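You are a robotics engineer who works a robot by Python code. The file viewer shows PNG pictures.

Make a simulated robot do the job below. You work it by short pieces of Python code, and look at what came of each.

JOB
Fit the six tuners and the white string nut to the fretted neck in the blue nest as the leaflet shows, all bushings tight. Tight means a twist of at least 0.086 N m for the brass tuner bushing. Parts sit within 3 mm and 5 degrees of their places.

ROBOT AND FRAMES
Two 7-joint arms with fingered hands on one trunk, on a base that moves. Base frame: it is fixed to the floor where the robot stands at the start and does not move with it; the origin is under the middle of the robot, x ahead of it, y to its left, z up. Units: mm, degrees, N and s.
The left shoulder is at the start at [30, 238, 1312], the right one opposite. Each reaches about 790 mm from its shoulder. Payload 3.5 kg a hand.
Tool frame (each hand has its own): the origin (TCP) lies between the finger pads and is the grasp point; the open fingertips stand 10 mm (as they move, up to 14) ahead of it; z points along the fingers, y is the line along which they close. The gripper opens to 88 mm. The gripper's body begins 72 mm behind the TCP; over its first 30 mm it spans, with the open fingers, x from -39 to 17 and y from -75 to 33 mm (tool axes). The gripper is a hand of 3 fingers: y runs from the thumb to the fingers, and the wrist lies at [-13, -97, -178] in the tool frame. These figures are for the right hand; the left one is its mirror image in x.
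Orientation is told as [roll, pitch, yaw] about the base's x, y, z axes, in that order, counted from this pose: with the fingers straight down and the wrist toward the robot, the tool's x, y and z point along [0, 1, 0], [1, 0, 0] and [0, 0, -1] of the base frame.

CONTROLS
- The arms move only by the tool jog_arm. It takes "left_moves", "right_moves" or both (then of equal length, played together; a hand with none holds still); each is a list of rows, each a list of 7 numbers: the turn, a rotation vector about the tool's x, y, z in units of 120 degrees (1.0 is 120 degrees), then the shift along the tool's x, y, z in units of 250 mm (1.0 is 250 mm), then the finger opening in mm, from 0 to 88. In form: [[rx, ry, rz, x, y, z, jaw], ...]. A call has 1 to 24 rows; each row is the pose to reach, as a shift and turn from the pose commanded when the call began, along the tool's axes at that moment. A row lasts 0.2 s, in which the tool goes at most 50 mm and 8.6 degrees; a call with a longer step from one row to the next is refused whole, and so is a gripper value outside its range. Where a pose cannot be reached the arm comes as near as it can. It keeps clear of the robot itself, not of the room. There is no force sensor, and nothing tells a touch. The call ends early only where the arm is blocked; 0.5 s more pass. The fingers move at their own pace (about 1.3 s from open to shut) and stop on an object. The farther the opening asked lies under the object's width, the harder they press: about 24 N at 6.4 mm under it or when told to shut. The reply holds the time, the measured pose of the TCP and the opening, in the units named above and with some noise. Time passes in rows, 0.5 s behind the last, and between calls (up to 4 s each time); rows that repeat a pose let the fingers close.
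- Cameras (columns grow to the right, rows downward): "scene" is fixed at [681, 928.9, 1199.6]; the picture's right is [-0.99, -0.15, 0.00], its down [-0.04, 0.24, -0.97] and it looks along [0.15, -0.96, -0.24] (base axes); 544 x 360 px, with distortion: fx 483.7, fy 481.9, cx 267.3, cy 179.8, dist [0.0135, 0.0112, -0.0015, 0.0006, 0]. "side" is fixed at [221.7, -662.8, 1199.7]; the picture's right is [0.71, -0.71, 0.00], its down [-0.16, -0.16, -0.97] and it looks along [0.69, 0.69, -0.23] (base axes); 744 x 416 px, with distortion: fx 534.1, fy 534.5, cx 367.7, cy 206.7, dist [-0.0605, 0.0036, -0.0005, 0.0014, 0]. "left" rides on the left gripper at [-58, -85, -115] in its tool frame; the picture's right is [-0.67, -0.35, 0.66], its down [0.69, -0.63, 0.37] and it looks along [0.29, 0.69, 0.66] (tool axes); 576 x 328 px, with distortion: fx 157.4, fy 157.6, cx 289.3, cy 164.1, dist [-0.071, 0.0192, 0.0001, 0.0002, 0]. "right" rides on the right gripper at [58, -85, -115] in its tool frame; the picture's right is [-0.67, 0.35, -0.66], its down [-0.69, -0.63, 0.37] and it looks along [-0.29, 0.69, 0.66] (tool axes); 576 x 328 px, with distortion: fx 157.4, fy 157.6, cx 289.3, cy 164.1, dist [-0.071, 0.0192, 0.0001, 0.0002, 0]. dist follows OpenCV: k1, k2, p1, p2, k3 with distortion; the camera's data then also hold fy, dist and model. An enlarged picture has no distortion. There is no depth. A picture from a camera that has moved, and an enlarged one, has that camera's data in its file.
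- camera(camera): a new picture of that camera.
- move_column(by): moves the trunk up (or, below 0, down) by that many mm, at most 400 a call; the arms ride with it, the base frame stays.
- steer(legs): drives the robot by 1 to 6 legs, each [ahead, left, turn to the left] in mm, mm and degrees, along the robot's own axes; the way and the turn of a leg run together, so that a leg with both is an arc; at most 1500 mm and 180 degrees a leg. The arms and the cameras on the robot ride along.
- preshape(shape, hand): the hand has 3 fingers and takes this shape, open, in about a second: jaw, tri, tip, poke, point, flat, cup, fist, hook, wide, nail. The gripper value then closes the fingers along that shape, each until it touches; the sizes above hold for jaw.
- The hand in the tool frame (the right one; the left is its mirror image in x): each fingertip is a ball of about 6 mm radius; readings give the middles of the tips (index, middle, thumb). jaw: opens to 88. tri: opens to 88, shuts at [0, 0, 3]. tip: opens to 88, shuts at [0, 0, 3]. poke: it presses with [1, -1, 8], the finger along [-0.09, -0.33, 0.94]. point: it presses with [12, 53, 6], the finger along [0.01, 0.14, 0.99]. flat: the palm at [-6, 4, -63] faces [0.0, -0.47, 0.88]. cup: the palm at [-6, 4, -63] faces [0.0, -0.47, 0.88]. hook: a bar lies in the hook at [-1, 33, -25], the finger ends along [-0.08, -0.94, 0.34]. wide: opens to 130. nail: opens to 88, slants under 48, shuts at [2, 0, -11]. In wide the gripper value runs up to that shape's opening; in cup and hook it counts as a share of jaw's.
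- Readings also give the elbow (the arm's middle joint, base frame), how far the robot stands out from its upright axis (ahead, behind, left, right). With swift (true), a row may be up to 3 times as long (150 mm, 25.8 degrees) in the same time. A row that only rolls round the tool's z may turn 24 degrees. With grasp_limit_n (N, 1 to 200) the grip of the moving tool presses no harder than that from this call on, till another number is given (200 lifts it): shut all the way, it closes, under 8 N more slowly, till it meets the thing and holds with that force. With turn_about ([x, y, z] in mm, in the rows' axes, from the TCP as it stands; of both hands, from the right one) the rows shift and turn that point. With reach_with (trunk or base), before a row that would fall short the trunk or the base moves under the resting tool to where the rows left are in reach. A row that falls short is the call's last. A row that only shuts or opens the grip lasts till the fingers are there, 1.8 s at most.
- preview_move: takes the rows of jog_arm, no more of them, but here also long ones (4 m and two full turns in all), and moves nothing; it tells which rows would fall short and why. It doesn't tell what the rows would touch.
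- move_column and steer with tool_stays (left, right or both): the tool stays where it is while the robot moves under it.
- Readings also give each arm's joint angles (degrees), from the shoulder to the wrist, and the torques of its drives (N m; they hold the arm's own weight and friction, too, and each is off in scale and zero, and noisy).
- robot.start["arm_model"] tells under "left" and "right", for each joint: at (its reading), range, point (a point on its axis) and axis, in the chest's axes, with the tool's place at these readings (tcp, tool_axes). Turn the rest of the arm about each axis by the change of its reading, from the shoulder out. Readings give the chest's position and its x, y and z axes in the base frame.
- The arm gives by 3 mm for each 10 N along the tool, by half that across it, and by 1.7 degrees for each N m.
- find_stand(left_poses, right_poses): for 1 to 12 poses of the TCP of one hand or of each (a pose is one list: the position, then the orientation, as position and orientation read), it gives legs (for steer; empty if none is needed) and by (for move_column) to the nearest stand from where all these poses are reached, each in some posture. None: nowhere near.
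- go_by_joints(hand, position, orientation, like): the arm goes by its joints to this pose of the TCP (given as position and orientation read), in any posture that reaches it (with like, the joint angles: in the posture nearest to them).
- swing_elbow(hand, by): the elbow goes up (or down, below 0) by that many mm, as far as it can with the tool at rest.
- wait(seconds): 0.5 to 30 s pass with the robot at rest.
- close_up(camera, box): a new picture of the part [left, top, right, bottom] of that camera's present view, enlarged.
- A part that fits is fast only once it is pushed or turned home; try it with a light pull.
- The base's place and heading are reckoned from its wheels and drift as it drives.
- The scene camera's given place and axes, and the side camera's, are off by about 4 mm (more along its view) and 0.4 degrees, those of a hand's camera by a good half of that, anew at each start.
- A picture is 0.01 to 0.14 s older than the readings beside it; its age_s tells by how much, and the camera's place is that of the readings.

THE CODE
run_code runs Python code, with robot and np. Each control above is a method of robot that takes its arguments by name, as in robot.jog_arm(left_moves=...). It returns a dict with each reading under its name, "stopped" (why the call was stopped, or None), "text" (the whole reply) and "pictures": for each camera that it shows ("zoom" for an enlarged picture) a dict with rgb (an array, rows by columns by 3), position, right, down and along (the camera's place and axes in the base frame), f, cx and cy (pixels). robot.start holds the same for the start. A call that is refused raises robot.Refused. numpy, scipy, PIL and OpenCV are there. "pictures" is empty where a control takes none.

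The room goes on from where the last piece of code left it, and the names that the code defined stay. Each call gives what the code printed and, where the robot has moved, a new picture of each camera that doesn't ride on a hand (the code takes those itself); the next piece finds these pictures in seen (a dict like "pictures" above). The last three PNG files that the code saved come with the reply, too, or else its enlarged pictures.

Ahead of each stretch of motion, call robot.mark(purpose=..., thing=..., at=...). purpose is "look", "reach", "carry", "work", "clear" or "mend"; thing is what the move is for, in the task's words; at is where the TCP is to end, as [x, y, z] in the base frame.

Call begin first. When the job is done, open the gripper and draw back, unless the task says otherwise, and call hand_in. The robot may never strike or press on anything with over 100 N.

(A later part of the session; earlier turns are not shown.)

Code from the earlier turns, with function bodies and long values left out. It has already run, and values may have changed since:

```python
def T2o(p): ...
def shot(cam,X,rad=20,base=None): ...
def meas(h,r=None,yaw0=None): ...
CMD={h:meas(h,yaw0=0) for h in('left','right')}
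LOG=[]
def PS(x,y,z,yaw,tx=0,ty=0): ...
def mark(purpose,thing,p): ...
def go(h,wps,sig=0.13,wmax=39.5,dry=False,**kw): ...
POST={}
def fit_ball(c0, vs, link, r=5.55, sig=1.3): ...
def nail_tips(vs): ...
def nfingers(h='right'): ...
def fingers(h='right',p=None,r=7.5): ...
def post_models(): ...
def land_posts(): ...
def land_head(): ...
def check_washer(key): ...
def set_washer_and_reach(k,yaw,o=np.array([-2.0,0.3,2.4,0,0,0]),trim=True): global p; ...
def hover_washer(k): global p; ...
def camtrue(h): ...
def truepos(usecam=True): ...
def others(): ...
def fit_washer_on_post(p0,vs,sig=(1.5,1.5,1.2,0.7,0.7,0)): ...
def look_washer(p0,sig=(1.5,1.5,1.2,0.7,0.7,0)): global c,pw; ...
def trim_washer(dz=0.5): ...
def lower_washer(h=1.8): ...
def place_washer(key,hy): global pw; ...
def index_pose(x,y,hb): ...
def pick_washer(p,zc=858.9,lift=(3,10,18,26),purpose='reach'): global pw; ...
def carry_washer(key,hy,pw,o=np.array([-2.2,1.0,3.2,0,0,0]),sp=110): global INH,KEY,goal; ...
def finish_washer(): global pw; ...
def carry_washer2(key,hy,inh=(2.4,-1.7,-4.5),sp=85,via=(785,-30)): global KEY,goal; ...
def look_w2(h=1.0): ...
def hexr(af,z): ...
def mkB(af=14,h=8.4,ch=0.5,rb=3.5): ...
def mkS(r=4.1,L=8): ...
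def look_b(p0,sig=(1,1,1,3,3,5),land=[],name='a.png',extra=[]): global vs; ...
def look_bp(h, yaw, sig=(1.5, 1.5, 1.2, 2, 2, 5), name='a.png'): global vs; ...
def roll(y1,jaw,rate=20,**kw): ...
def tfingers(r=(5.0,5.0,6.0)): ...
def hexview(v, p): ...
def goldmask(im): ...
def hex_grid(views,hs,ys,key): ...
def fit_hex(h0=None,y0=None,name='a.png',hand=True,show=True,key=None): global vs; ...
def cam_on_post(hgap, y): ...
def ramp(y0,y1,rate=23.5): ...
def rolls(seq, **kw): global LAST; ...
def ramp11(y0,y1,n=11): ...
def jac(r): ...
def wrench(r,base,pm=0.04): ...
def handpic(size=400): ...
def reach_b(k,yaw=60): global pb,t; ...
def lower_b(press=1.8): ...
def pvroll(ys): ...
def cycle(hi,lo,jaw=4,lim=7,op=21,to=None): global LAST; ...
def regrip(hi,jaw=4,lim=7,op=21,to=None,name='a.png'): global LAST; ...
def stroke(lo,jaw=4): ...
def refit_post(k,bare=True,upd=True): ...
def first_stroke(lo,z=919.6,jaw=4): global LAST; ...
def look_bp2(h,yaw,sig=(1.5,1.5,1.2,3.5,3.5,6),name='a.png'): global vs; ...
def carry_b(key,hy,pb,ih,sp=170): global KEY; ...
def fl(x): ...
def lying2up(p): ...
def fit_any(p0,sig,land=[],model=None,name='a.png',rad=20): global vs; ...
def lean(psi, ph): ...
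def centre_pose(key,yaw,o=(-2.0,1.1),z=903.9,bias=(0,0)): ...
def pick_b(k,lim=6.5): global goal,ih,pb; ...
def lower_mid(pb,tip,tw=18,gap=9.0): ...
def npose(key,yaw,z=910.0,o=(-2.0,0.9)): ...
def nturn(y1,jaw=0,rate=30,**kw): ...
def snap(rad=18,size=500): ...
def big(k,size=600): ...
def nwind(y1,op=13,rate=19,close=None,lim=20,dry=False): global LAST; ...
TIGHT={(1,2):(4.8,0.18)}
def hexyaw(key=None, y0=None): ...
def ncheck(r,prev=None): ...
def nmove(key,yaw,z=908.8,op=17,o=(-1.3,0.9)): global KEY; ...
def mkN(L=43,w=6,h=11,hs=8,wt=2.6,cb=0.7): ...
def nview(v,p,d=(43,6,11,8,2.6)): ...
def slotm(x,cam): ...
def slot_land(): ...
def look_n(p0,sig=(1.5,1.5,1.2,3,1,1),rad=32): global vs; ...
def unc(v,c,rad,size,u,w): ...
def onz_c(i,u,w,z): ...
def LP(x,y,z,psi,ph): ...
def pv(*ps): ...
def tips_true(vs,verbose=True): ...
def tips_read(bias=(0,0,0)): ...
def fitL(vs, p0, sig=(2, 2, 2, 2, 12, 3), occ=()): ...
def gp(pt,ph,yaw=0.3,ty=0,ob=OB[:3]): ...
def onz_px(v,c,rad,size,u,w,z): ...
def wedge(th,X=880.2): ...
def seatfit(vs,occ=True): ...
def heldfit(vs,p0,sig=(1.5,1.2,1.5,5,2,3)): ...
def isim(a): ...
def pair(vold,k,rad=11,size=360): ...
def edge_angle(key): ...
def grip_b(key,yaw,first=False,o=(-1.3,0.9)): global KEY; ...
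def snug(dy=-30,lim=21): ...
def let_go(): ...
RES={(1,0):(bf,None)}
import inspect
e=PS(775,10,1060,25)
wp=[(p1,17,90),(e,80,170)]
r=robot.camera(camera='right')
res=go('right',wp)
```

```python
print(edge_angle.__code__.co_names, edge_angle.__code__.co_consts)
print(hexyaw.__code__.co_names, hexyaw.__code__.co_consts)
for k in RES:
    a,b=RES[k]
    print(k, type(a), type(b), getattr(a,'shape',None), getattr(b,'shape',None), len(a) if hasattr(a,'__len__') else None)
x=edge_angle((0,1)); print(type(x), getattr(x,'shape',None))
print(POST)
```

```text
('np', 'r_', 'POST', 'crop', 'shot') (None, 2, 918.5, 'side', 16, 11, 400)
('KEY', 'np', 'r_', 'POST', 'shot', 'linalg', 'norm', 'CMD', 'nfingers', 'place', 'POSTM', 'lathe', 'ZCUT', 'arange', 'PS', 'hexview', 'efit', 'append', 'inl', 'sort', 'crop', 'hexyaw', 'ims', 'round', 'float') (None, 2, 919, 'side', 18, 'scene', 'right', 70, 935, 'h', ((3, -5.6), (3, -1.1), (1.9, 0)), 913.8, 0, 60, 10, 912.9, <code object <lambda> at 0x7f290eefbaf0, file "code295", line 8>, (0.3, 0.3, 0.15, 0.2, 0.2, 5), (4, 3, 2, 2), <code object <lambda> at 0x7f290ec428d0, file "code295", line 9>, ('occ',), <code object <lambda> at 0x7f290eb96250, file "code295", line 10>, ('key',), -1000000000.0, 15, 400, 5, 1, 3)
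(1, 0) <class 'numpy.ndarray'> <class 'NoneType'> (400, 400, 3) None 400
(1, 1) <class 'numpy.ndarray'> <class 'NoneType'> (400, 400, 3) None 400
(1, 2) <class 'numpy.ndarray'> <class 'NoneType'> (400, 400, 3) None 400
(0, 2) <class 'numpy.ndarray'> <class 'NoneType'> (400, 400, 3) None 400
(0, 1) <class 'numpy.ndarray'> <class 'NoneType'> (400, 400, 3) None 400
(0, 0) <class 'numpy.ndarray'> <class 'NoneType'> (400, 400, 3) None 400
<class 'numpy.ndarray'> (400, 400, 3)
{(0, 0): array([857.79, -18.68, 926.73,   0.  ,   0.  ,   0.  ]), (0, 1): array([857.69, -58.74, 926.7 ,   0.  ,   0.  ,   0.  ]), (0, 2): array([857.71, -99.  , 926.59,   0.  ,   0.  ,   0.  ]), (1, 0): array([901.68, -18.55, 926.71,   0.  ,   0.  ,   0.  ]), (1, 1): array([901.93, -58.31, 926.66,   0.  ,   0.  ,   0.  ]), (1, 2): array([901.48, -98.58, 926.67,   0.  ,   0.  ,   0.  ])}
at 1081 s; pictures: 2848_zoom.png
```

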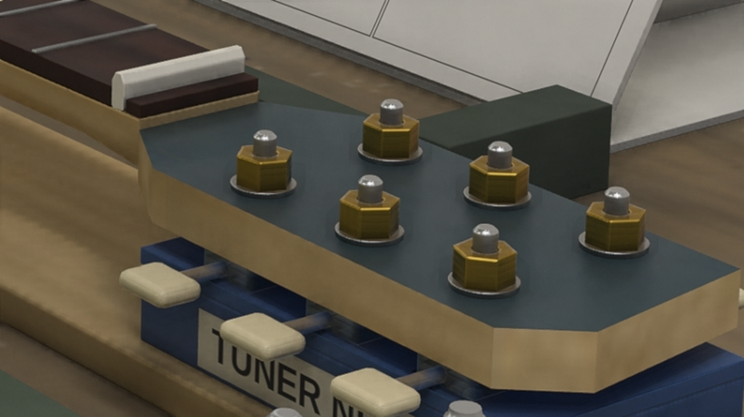

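```python
from PIL import Image, ImageDraw
keys=[(0,0),(0,1),(0,2),(1,0),(1,1),(1,2)]
AFT={k:edge_angle(k) for k in keys}
def gam(a): 
    a=np.asarray(a,float)/255; return (np.clip(a*1.5,0,1)**0.8*255).astype(np.uint8)
for nm,ks in (('cmpA.png',keys[:3]),('cmpB.png',keys[3:])):
    top=np.hstack([gam(RES[k][0]) for k in ks]); bot=np.hstack([gam(AFT[k]) for k in ks])
    im=Image.fromarray(np.vstack([top,bot])).resize((1800,1200),Image.BICUBIC)
    d=ImageDraw.Draw(im)
    for i,k in enumerate(ks):
        d.text((i*600+5,5),f'{k} before retighten',fill=(255,255,0)); d.text((i*600+5,605),f'{k} now',fill=(255,255,0))
    im.save(nm)
```

```text
at 1081 s; pictures: cmpA.png, cmpB.png
```

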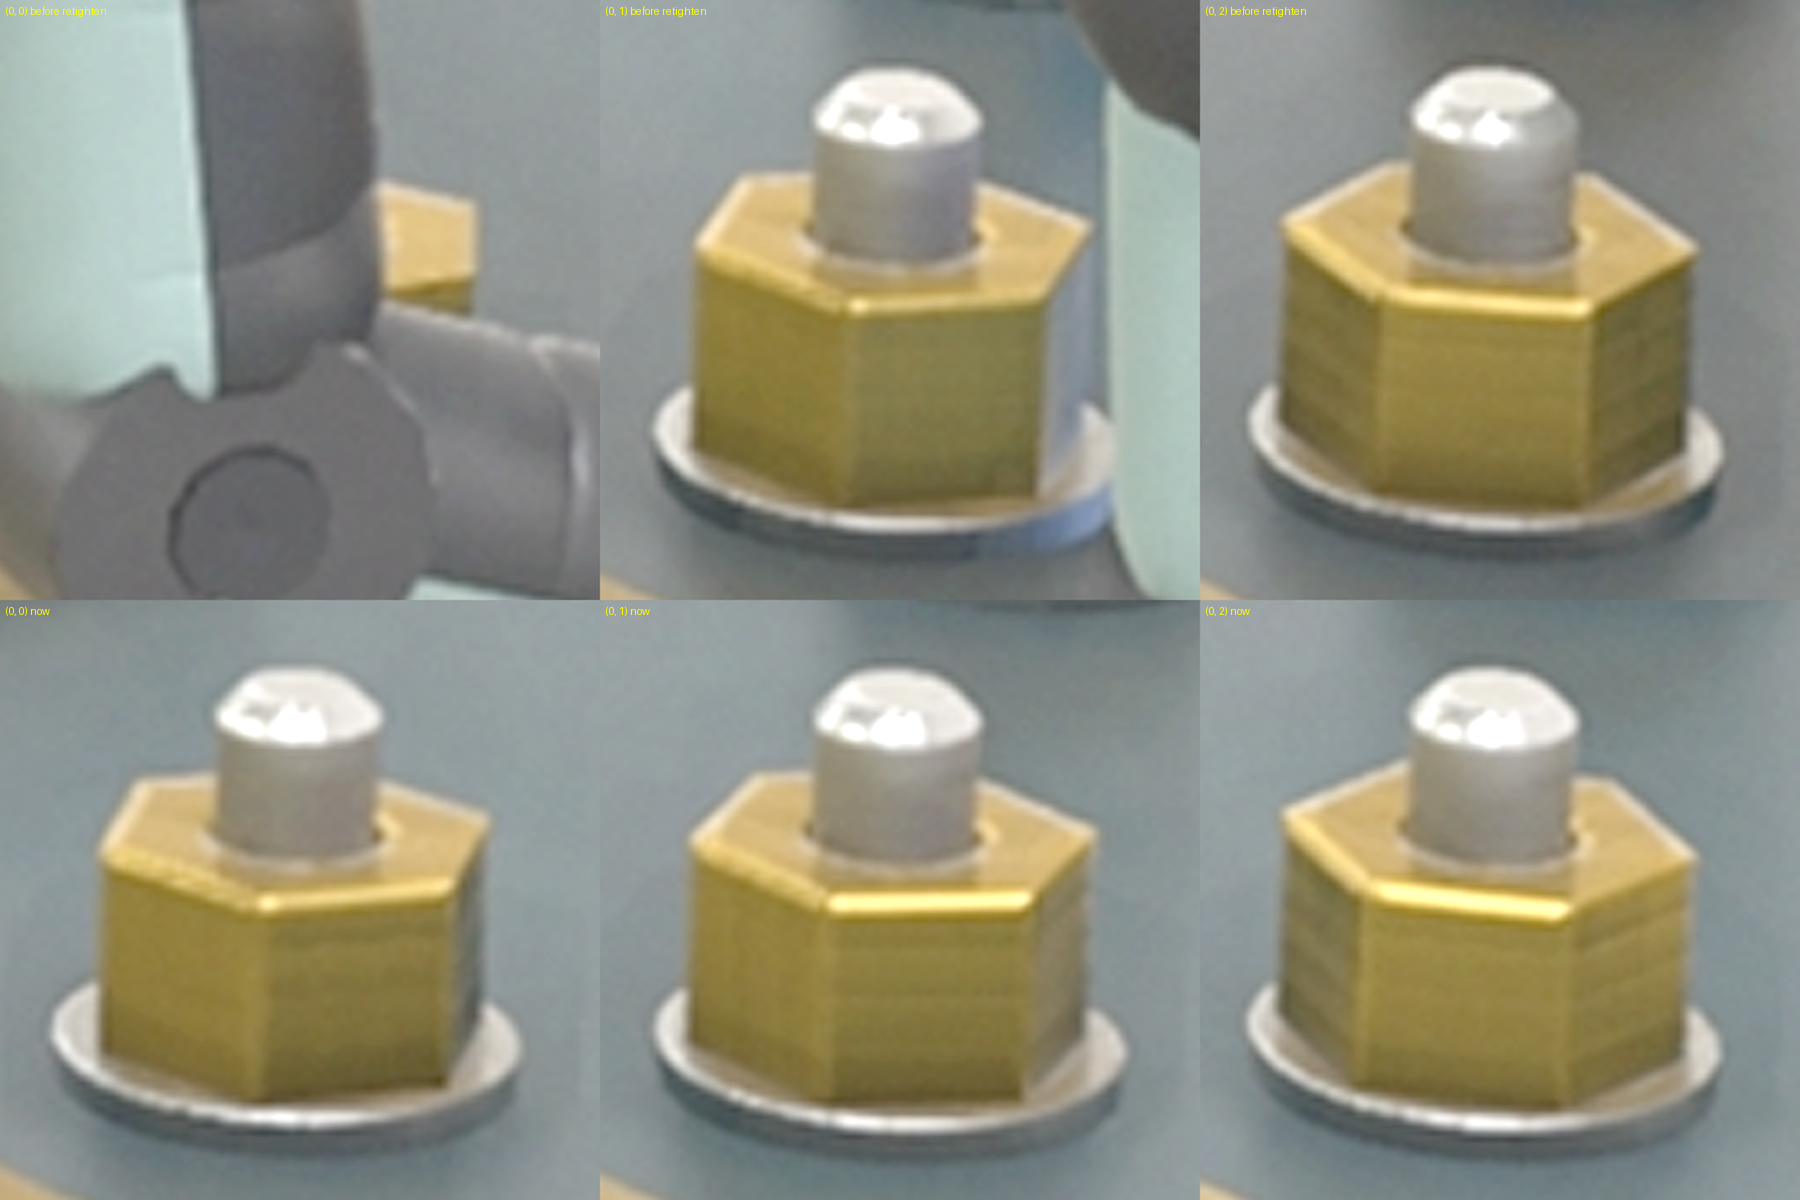

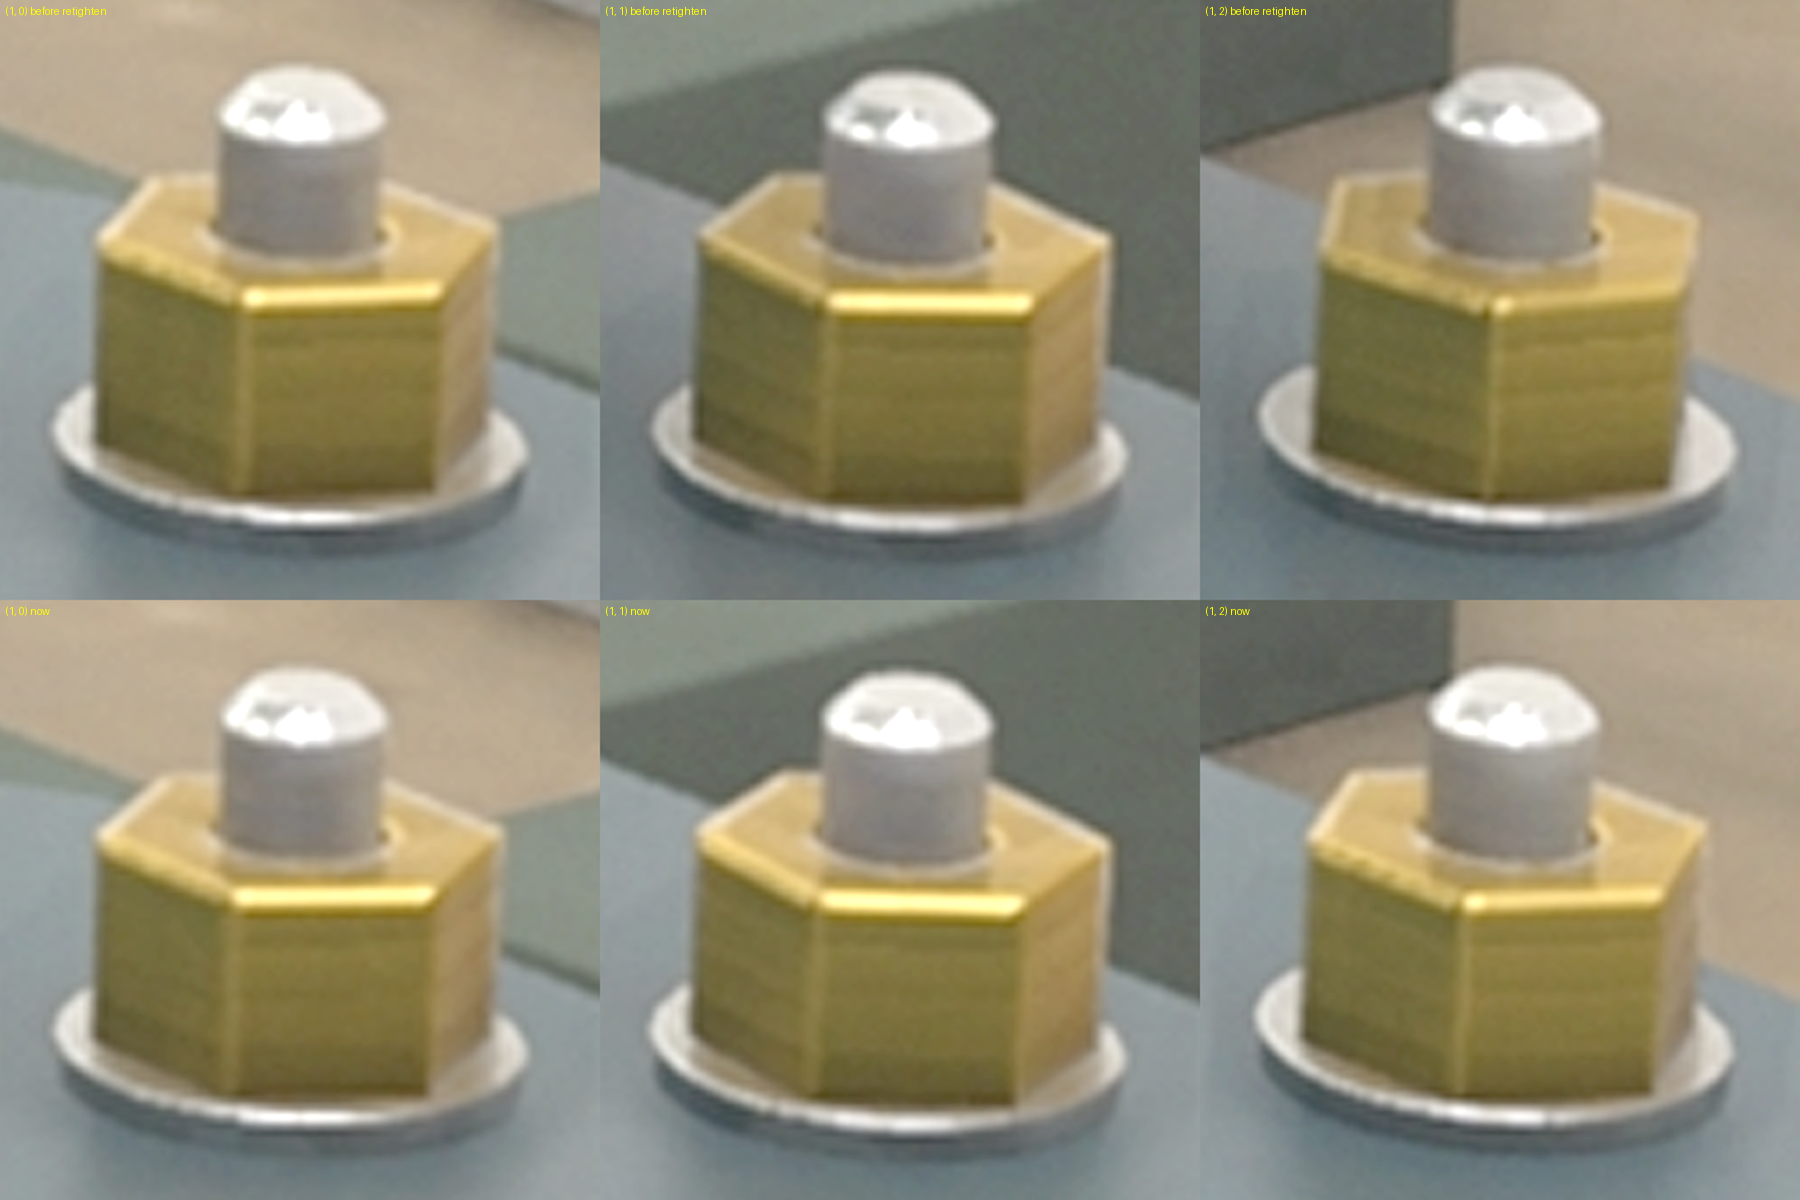

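```python
import os,glob
print(os.getcwd())
fs=sorted(glob.glob('*_zoom.png'))
print(len(fs), fs[-5:], fs[:3])
if fs:
    im=Image.open(fs[-1]); print(im.size, im.info)
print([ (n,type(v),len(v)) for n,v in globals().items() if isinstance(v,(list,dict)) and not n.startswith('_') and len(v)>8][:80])
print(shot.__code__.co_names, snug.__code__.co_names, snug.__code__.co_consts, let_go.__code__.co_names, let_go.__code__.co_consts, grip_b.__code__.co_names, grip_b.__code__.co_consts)
```

```text
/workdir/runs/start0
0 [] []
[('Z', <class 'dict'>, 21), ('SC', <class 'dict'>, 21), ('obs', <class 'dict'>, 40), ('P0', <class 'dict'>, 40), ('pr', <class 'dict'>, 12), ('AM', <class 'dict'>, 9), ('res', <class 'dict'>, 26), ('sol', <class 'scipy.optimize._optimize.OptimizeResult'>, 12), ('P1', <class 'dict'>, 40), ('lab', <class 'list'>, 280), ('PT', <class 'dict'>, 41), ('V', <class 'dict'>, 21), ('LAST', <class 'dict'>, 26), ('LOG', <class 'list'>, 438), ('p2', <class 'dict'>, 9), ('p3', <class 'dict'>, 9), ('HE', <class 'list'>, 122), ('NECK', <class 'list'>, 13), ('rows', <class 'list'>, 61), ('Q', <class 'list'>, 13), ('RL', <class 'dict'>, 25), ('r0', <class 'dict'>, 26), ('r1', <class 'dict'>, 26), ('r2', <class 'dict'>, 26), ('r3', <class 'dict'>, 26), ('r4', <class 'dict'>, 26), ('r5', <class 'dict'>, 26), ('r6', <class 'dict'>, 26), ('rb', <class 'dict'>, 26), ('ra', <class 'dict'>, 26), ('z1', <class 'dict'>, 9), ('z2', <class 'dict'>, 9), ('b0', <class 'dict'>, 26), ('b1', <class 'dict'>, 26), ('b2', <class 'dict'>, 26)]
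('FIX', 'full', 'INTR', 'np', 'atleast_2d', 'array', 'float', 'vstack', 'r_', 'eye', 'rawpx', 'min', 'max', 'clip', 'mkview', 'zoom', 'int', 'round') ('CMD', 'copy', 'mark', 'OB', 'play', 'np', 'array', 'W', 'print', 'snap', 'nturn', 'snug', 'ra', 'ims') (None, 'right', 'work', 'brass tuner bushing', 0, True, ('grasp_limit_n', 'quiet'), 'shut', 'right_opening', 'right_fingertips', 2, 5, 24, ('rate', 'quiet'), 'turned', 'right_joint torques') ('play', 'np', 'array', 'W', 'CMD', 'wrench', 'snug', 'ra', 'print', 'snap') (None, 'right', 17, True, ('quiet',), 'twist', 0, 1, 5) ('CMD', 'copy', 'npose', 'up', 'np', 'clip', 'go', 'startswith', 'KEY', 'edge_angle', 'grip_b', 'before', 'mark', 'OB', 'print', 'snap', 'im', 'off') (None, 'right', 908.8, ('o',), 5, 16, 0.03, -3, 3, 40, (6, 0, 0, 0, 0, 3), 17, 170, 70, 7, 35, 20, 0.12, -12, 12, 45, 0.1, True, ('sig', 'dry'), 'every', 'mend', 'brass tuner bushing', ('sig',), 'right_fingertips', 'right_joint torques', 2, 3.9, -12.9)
at 1081 s; pictures: none, as the robot has not moved
```

```python
print(os.listdir('.')[:40], len(os.listdir('.')))
print(LOG[-3] if not isinstance(LOG[-3],dict) else LOG[-3].keys())
print(type(LOG[-1]))
z=robot.close_up(camera='side',box=[420,240,500,285])
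print(z['text'][:600])
print({k:(v if not hasattr(v,'shape') else v.shape) for k,v in z['pictures']['zoom'].items()})
```

```text
['now.json', '.link', 'cmpA.png', '.new', 'cmpB.png', 'a.png', '.mark', 'c.png', 'scene.png', '.shown', 'printed.txt', 'pics', 'side.png', 'b.png'] 14
('right', array([860.72, -22.1 , 908.8 ,   0.  ,   0.  , -10.5 ]), array([860.22, -21.65, 911.3 ,   0.16,  -0.23, -10.2 ]), {'stopped': None, 'text': "time: 1077.4\nleft_position: [1002.7, 337.4, 1252.8]\nleft_orientation: [-0.1, -0.2, -10.9]\nleft_opening: 71.2\nleft_shape: jaw\nleft_fingertips: [[-4.9, 40.5, 3.6], [8.4, 41.3, 3.4], [0.1, -41.6, 3.2]]\nleft_joint angles: [77.5, 75.5, -54.2, 110.1, 101.3, -94.3, 81.8]\nleft_joint torques: [13.32, 4.45, 5.67, -0.01, -0.06, 0.02, -0.05]\nleft_elbow: [760.0, 610.2, 1367.2]\nright_position: [842.1, -183.4, 911.3]\nright_orientation: [0.2, -0.2, -21.2]\nright_opening: 6.0\nright_shape: nail\nright_fingertips: [[3.0, 8.3, -10.5], [-6.6, -2.0, -48.3], [-2.3, -12.9, -11.2]]\nright_joint angles: [20.2, 54.4, -41.8, 108.9, 41.0, -76.7, 86.2]\nright_joint torques: [4.39, 8.65, 4.39, 0.36, -0.13, -0.87, -0.08]\nright_elbow: [496.1, -299.5, 1138.8]\nright joints allow a turn about the tool's z of: [120.0, -50.0]\ntrunk travel left (down, up): [-380.0, 75.0]\nrobot x, y, heading: [455.2, 182.3, -10.9]\nstands out: [563.0, 265.0, 543.0, 543.0]\nchest position: [440.4, 186.9, 1305.4]\nchest axes: [[0.9818, -0.1888, -0.019], [0.1888, 0.982, -0.001], [0.0188, -0.0026, 0.9998]]", 'time': 1077.4, 'left_position': [1002.7, 337.4, 1252.8], 'left_orientation': [-0.1, -0.2, -10.9], 'left_opening': 71.2, 'left_shape': 'jaw', 'left_fingertips': [[-4.9, 40.5, 3.6], [8.4, 41.3, 3.4], [0.1, -41.6, 3.2]], 'left_joint angles': [77.5, 75.5, -54.2, 110.1, 101.3, -94.3, 81.8],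 'left_joint torques': [13.32, 4.45, 5.67, -0.01, -0.06, 0.02, -0.05], 'left_elbow': [760.0, 610.2, 1367.2], 'right_position': [842.1, -183.4, 911.3], 'right_orientation': [0.2, -0.2, -21.2], 'right_opening': 6.0, 'right_shape': 'nail', 'right_fingertips': [[3.0, 8.3, -10.5], [-6.6, -2.0, -48.3], [-2.3, -12.9, -11.2]], 'right_joint angles': [20.2, 54.4, -41.8, 108.9, 41.0, -76.7, 86.2], 'right_joint torques': [4.39, 8.65, 4.39, 0.36, -0.13, -0.87, -0.08], 'right_elbow': [496.1, -299.5, 1138.8], "right joints allow a turn about the tool's z of": [120.0, -50.0], 'trunk travel left (down, up)': [-380.0, 75.0], 'robot x, y, heading': [455.2, 182.3, -10.9], 'stands out': [563.0, 265.0, 543.0, 543.0], 'chest position': [440.4, 186.9, 1305.4], 'chest axes': [[0.9818, -0.1888, -0.019], [0.1888, 0.982, -0.001], [0.0188, -0.0026, 0.9998]], 'pictures': {}})
<class 'tuple'>
9.21 times; it has an f, cx and cy of its own
{'position': (3,), 'right': (3,), 'down': (3,), 'along': (3,), 'f': 4919.7, 'cx': -480.7, 'cy': -307.1, 'age_s': 0.094, 'rgb': (417, 744, 3)}
at 1081 s; pictures: 2855_zoom.png
```

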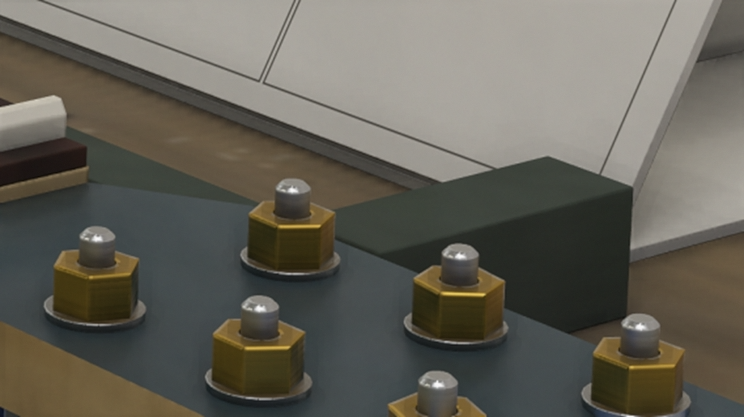

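```python
fs=sorted(glob.glob('pics/*_zoom.png'), key=lambda s:int(os.path.basename(s).split('_')[0]))
print(len(fs), fs[:2], fs[-2:])
im=Image.open(fs[-1]); print(im.size, im.info)
```

```text
1522 ['pics/002_zoom.png', 'pics/003_zoom.png'] ['pics/2854_zoom.png', 'pics/2855_zoom.png']
(744, 417) {}
at 1081 s; pictures: none, as the robot has not moved
```

```python
im=Image.open(fs[-1]); im.load(); print(im.info, getattr(im,'text',None))
allf=sorted(os.listdir('pics'))
print([f for f in allf if f.startswith('285') or f.startswith('284')])
```

```text
{} {}
['2840_zoom.json', '2840_zoom.png', '2841_zoom.json', '2841_zoom.png', '2842_zoom.json', '2842_zoom.png', '2843_zoom.json', '2843_zoom.png', '2844_zoom.json', '2844_zoom.png', '2845_zoom.json', '2845_zoom.png', '2846_zoom.json', '2846_zoom.png', '2847_scene.json', '2847_scene.png', '2847_side.json', '2847_side.png', '2848_zoom.json', '2848_zoom.png', '2849_zoom.json', '2849_zoom.png', '284_scene.json', '284_scene.png', '284_side.json', '284_side.png', '2850_zoom.json', '2850_zoom.png', '2851_zoom.json', '2851_zoom.png', '2852_zoom.json', '2852_zoom.png', '2853_zoom.json', '2853_zoom.png', '2854_zoom.json', '2854_zoom.png', '2855_zoom.json', '2855_zoom.png']
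at 1081 s; pictures: none, as the robot has not moved
```

```python
import json
print(open('pics/2855_zoom.json').read())
SIDE=[]
for f in fs:
    n=int(os.path.basename(f).split('_')[0])
    j=json.load(open(f[:-4]+'.json'))
    if abs(j['position'][1]+662.8)<1: SIDE.append((n,j))
print(len(SIDE), [n for n,j in SIDE][-120:])
```

```text
{"position": [221.7, -662.8, 1199.7], "right": [0.7086, -0.7057, 0.0], "down": [-0.1629, -0.1636, -0.973], "along": [0.6866, 0.6894, -0.2309], "f": 4919.7, "cx": -480.7, "cy": -307.1, "age_s": 0.094}
564 [2322, 2327, 2332, 2339, 2344, 2349, 2352, 2358, 2364, 2370, 2376, 2389, 2396, 2404, 2408, 2412, 2418, 2424, 2429, 2433, 2435, 2438, 2443, 2446, 2452, 2459, 2466, 2473, 2479, 2485, 2490, 2498, 2505, 2511, 2517, 2523, 2529, 2534, 2540, 2546, 2552, 2557, 2565, 2571, 2578, 2583, 2589, 2595, 2601, 2607, 2614, 2621, 2627, 2633, 2637, 2644, 2649, 2651, 2653, 2655, 2657, 2659, 2661, 2665, 2667, 2670, 2672, 2673, 2675, 2677, 2680, 2682, 2688, 2693, 2699, 2704, 2706, 2711, 2716, 2722, 2727, 2729, 2734, 2739, 2745, 2750, 2752, 2757, 2762, 2768, 2773, 2775, 2780, 2785, 2791, 2796, 2798, 2803, 2808, 2814, 2819, 2821, 2823, 2825, 2827, 2829, 2835, 2837, 2839, 2841, 2843, 2845, 2848, 2849, 2850, 2851, 2852, 2853, 2854, 2855]
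at 1081 s; pictures: none, as the robot has not moved
```

```python
import cv2
j0=dict(SIDE)[2855]
cen={(1,0):(291,232),(1,1):(459,298),(0,0):(96,281),(0,1):(259,352),(1,2):(639,372)}
j48=dict(SIDE)[2848]
UV={k:((x-j0['cx'])/j0['f'],(y-j0['cy'])/j0['f']) for k,(x,y) in cen.items()}
UV[(0,2)]=((484-j48['cx'])/j48['f'],(262-j48['cy'])/j48['f'])
HW=56/j0['f']; N=280
def cut(n,k):
    j=dict(SIDE)[n]; a=np.asarray(Image.open(f'pics/{n:03d}_zoom.png').convert('RGB'))
    u,v=UV[k]; g=(np.arange(N)-(N-1)/2)/(N/2)*HW
    X,Y=np.meshgrid((u+g)*j['f']+j['cx'],(v+g)*j['f']+j['cy'])
    if X.min()<0 or Y.min()<-20 or X.max()>a.shape[1] or Y.max()>a.shape[0]+5 or j['f']<2200: return None
    return cv2.remap(a,X.astype(np.float32),Y.astype(np.float32),cv2.INTER_CUBIC,borderMode=cv2.BORDER_REPLICATE)
def montage(k,ns,name,cols=7):
    ims=[(n,cut(n,k)) for n in ns]; ims=[(n,i) for n,i in ims if i is not None]
    ref=cut(2855 if k!=(0,2) else 2848,k)
    gold=lambda a:((a[...,0].astype(int)-a[...,2])>45)
    gr=gold(ref)
    ims=[(n,i) for n,i in ims if (gold(i)&gr).sum()>0.6*gr.sum()]
    if len(ims)>35:
        idx=np.unique(np.round(np.linspace(0,len(ims)-1,35)).astype(int)); ims=[ims[i] for i in idx]
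    rows_=(len(ims)+cols-1)//cols
    M=Image.new('RGB',(cols*N,rows_*N))
    d=ImageDraw.Draw(M)
    for i,(n,a) in enumerate(ims):
        M.paste(Image.fromarray(gam(a)),((i%cols)*N,(i//cols)*N)); d.text(((i%cols)*N+3,(i//cols)*N+3),str(n),fill=(255,0,0))
    M.save(name); return [n for n,_ in ims]
ns=[n for n,j in SIDE if n>2640]
print(montage((1,0),ns,'a.png')); print(montage((1,1),ns,'b.png'))
```

```text
[2649, 2651, 2655, 2657, 2659, 2661, 2667, 2670, 2672, 2673, 2677, 2680, 2706, 2711, 2722, 2727, 2729, 2739, 2745, 2750, 2752, 2798, 2803, 2808, 2835, 2839, 2841, 2843, 2845, 2849, 2850, 2851, 2852, 2854, 2855]
[2649, 2651, 2655, 2657, 2661, 2665, 2670, 2672, 2675, 2677, 2680, 2688, 2693, 2704, 2729, 2739, 2745, 2750, 2798, 2803, 2814, 2819, 2823, 2825, 2829, 2835, 2837, 2841, 2843, 2848, 2849, 2851, 2852, 2854, 2855]
at 1081 s; pictures: a.png, b.png
```

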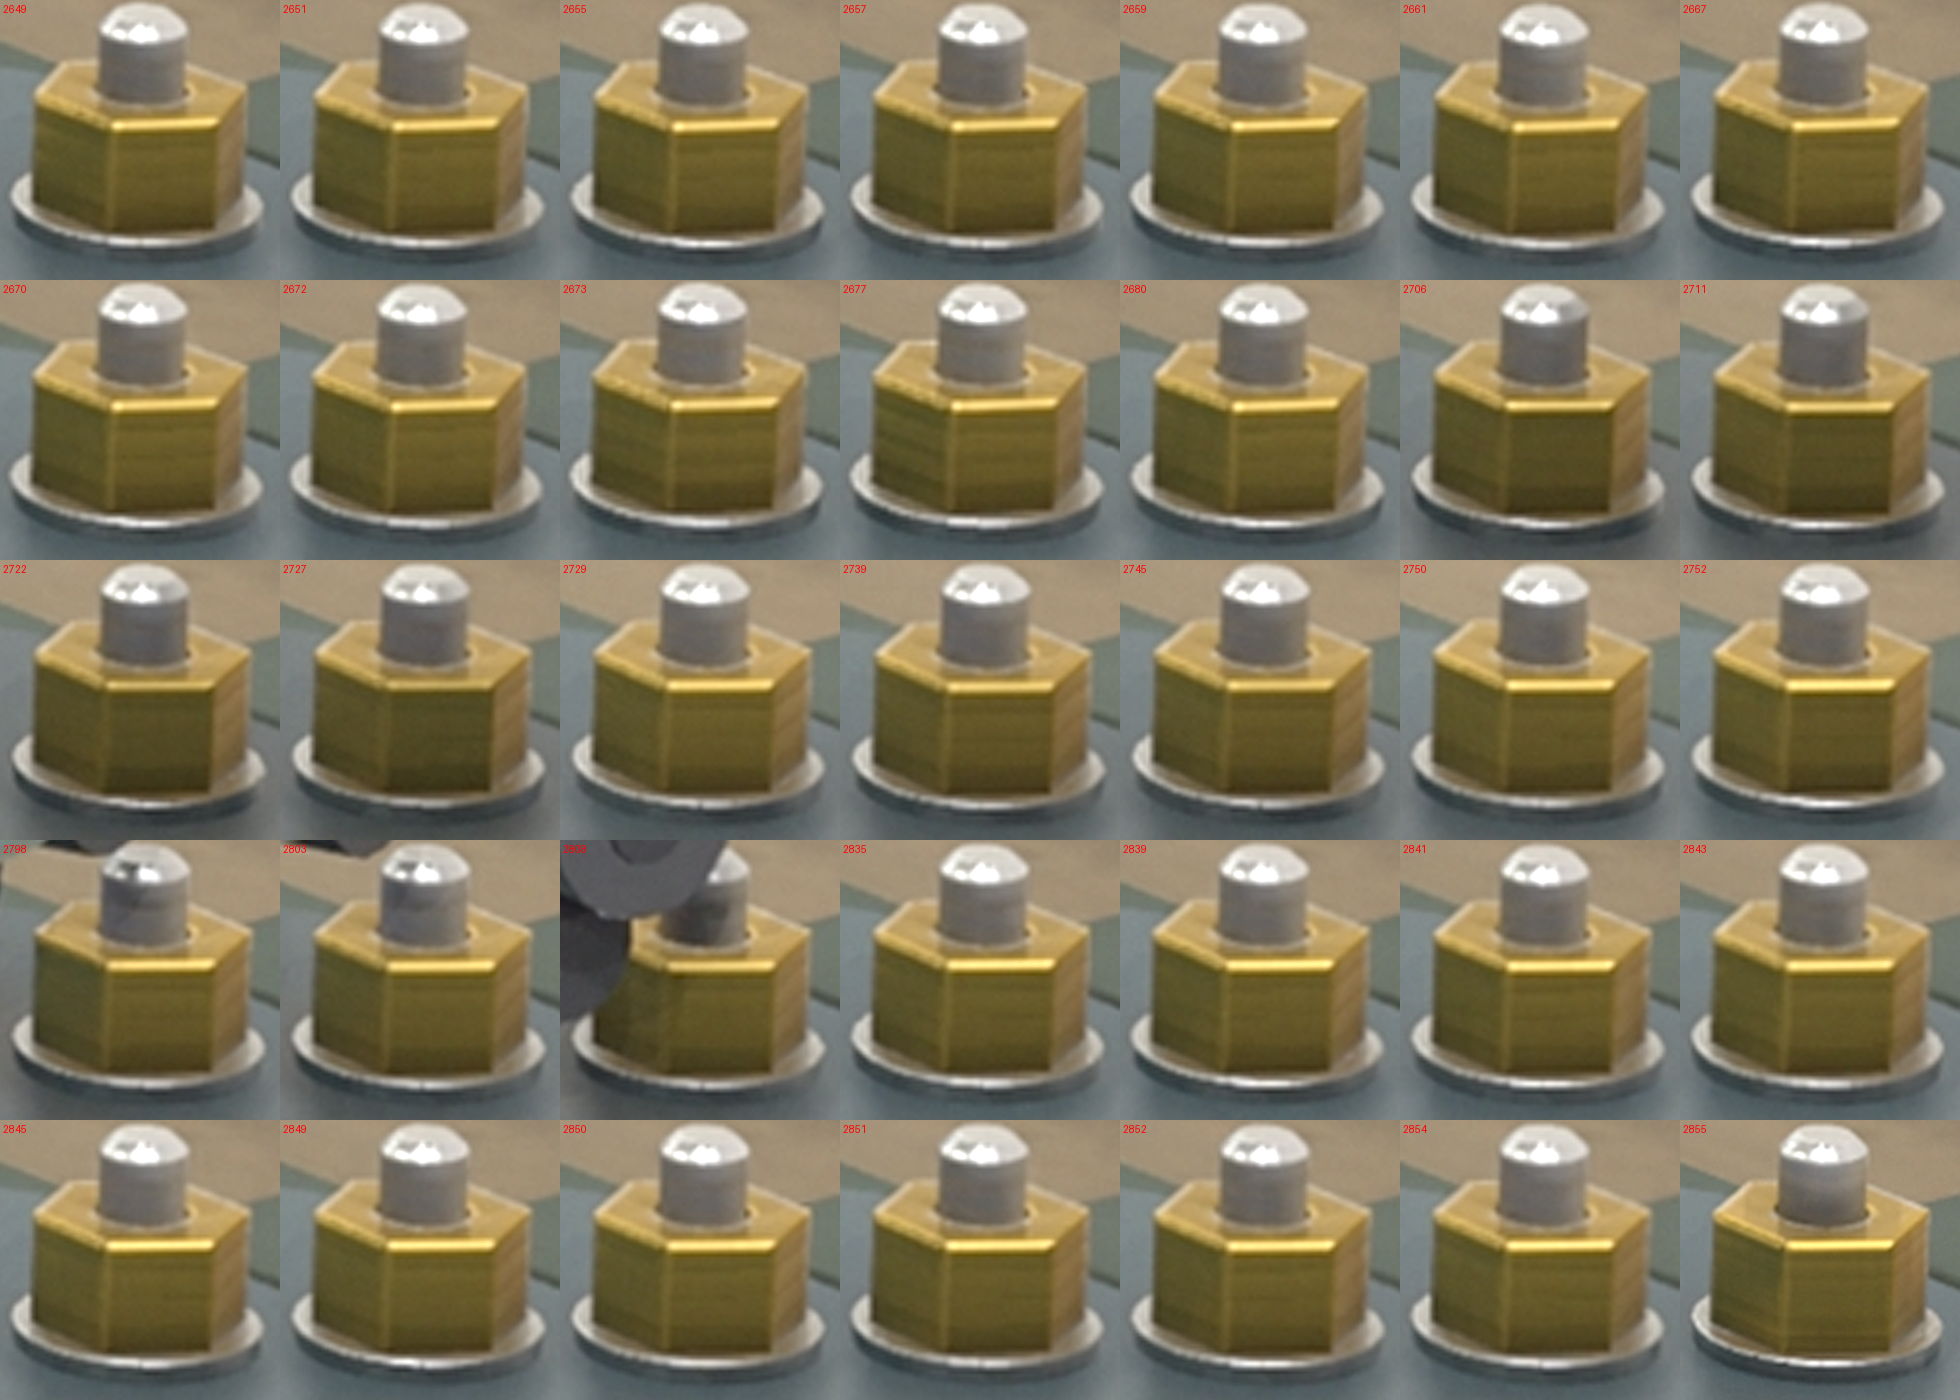

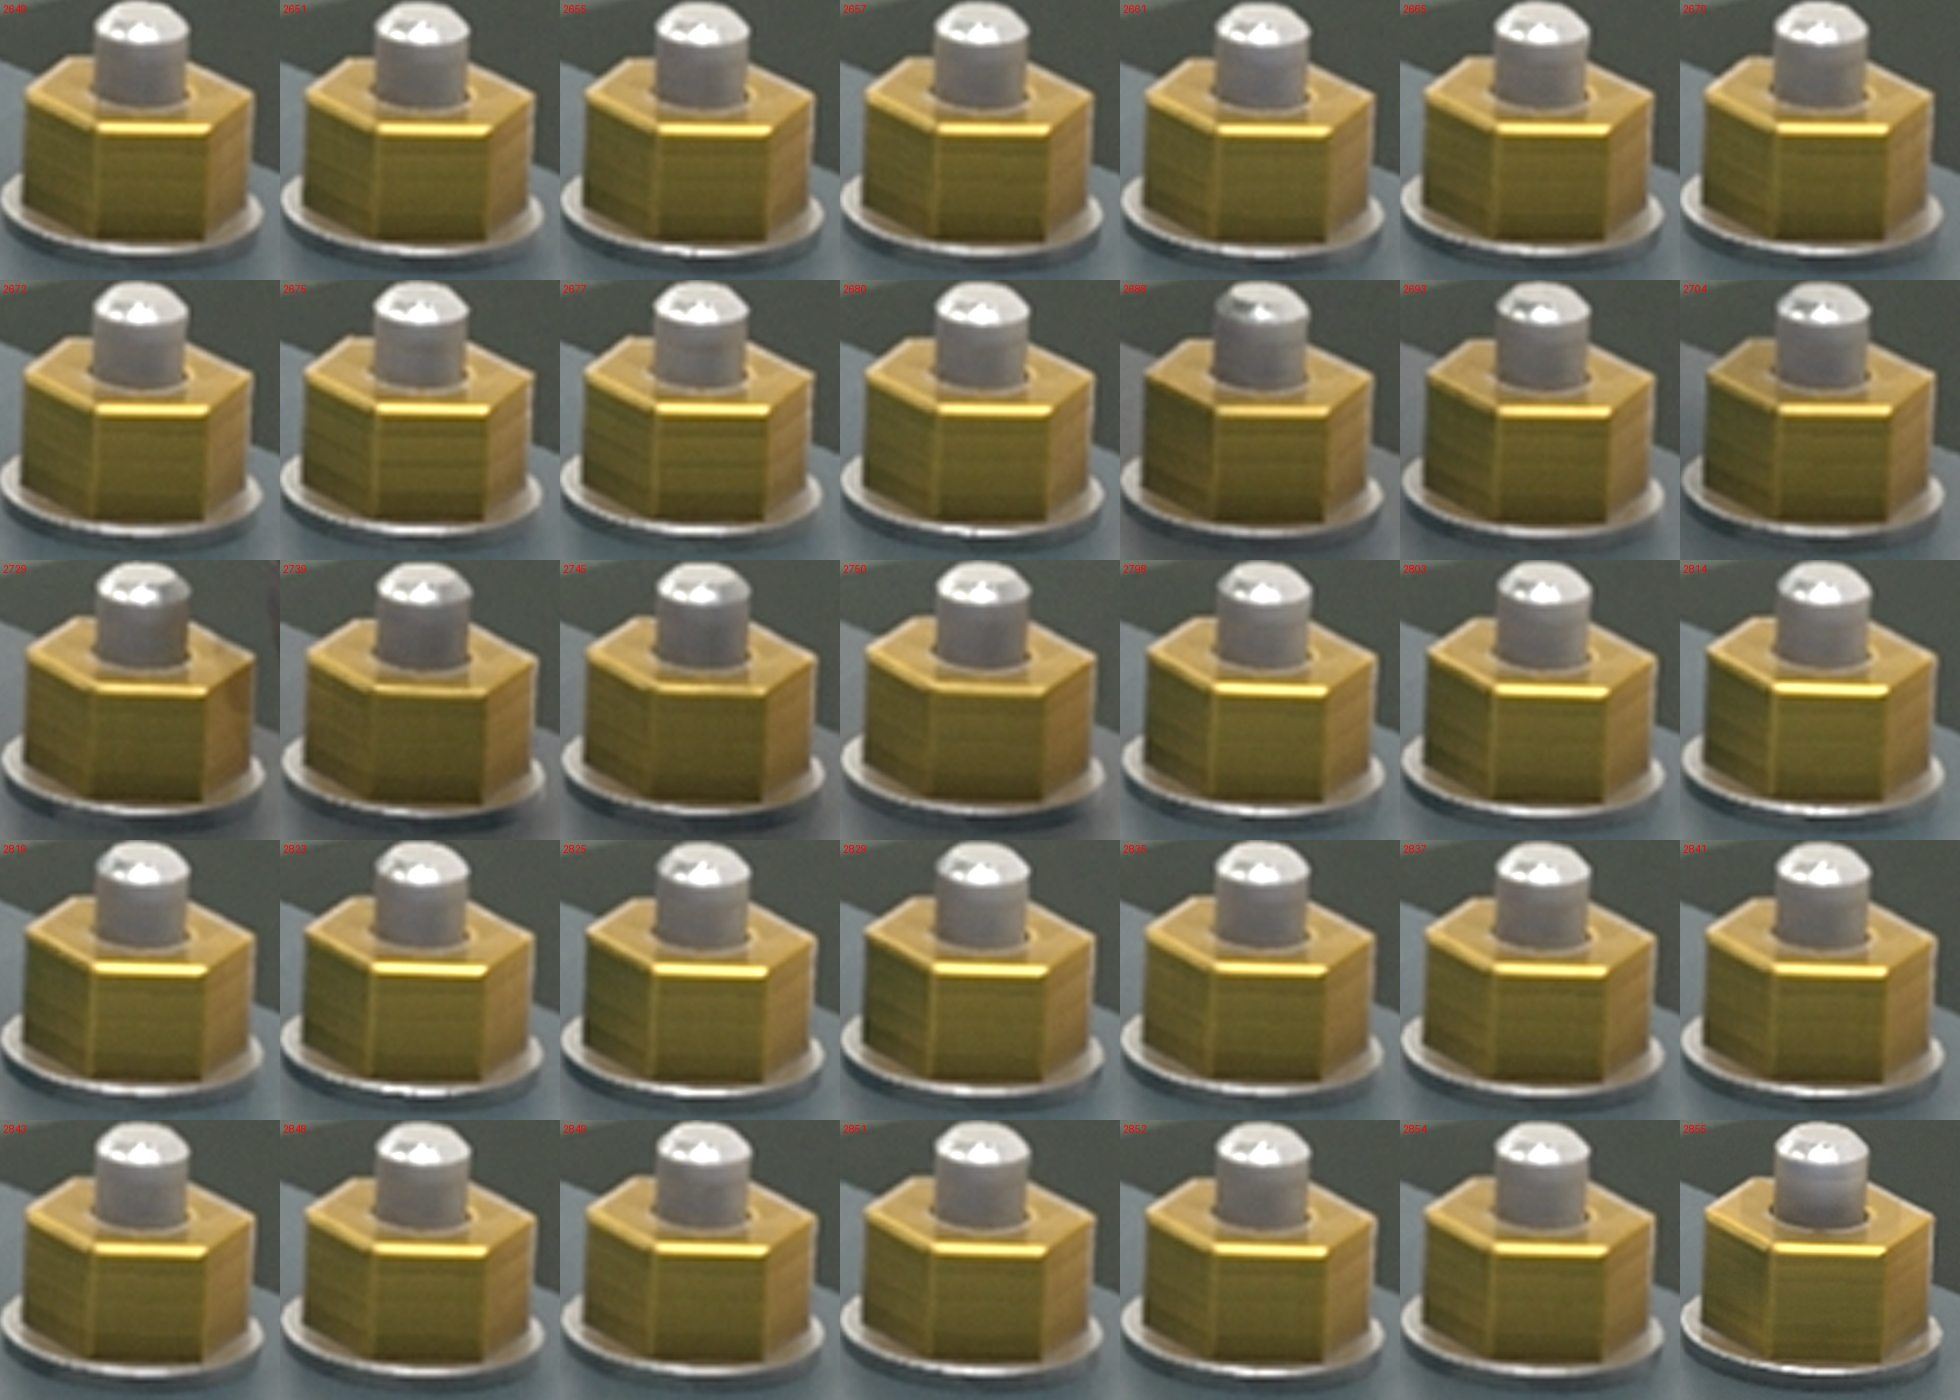

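```python
gold=lambda a:((a[...,0].astype(int)-a[...,2])>45)
def strips(k,n0=1200):
    ref=cut(2855 if k!=(0,2) else 2848,k); gr=gold(ref)
    out_=[]
    for n,j in SIDE:
        if n<n0: continue
        a=cut(n,k)
        if a is None: continue
        g=gold(a)
        if (g&gr).sum()<0.8*gr.sum() or (g&~gr).sum()>0.35*gr.sum(): continue
        band=a[150:200].astype(float).mean(0); post=a[55:75].astype(float).mean(0)
        out_.append((n,band,post))
    return out_
ST={k:strips(k) for k in keys}
def stripimg(ks,name):
    cols=[]
    H=max(len(ST[k]) for k in ks); h=max(3,min(10,1500//H))
    M=Image.new('RGB',(len(ks)*620,H*h)); d=ImageDraw.Draw(M)
    for c,k in enumerate(ks):
        A=np.array([b/np.percentile(b[60:200,0],50)*150 for n,b,p in ST[k]])
        A=np.clip((A-40)*1.5,0,255).astype(np.uint8)
        M.paste(Image.fromarray(A).resize((560,len(A)*h),Image.NEAREST),(c*620+50,0))
        for i,(n,b,p) in enumerate(ST[k]):
            if i%max(1,14//h+1)==0: d.text((c*620+5,i*h),str(n),fill=(255,255,255))
    M.save(name)
stripimg(keys[3:],'a.png'); stripimg(keys[:3],'b.png')
print({k:len(v) for k,v in ST.items()})
```

```text
Traceback (most recent call last):
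  File "code427", line 14, in <module>
    ST={k:strips(k) for k in keys}
          ~~~~~~^^^
  File "code427", line 3, in strips
    ref=cut(2855 if k!=(0,2) else 2848,k); gr=gold(ref)
                                              ~~~~^^^^^
  File "code427", line 1, in <lambda>
    gold=lambda a:((a[...,0].astype(int)-a[...,2])>45)
                    ~^^^^^^^
TypeError: 'NoneType' object is not subscriptable
at 1081 s; pictures: none, as the robot has not moved
```

```python
def strips(k,n0=1200):
    ref=cut(2848,k); gr=gold(ref)
    out_=[]
    for n,j in SIDE:
        if n<n0: continue
        a=cut(n,k)
        if a is None: continue
        g=gold(a)
        if (g&gr).sum()<0.8*gr.sum() or (g&~gr).sum()>0.35*gr.sum(): continue
        band=a[150:200].astype(float).mean(0); post=a[55:75].astype(float).mean(0)
        out_.append((n,band,post))
    return out_
ST={k:strips(k) for k in keys}
def stripimg(ks,name):
    H=max(len(ST[k]) for k in ks); h=max(3,min(10,1500//H))
    M=Image.new('RGB',(len(ks)*620,H*h)); d=ImageDraw.Draw(M)
    for c,k in enumerate(ks):
        A=np.array([b/np.percentile(b[60:200,0],50)*150 for n,b,p in ST[k]])
        A=np.clip((A-40)*1.5,0,255).astype(np.uint8)
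        M.paste(Image.fromarray(A).resize((560,len(A)*h),Image.NEAREST),(c*620+50,0))
        for i,(n,b,p) in enumerate(ST[k]):
            if i%max(1,14//h+1)==0: d.text((c*620+5,i*h),str(n),fill=(255,255,255))
    M.save(name)
stripimg(keys[3:],'a.png'); stripimg(keys[:3],'b.png')
print({k:len(v) for k,v in ST.items()})
```

```text
{(0, 0): 138, (0, 1): 36, (0, 2): 109, (1, 0): 95, (1, 1): 91, (1, 2): 63}
at 1081 s; pictures: a.png, b.png
```

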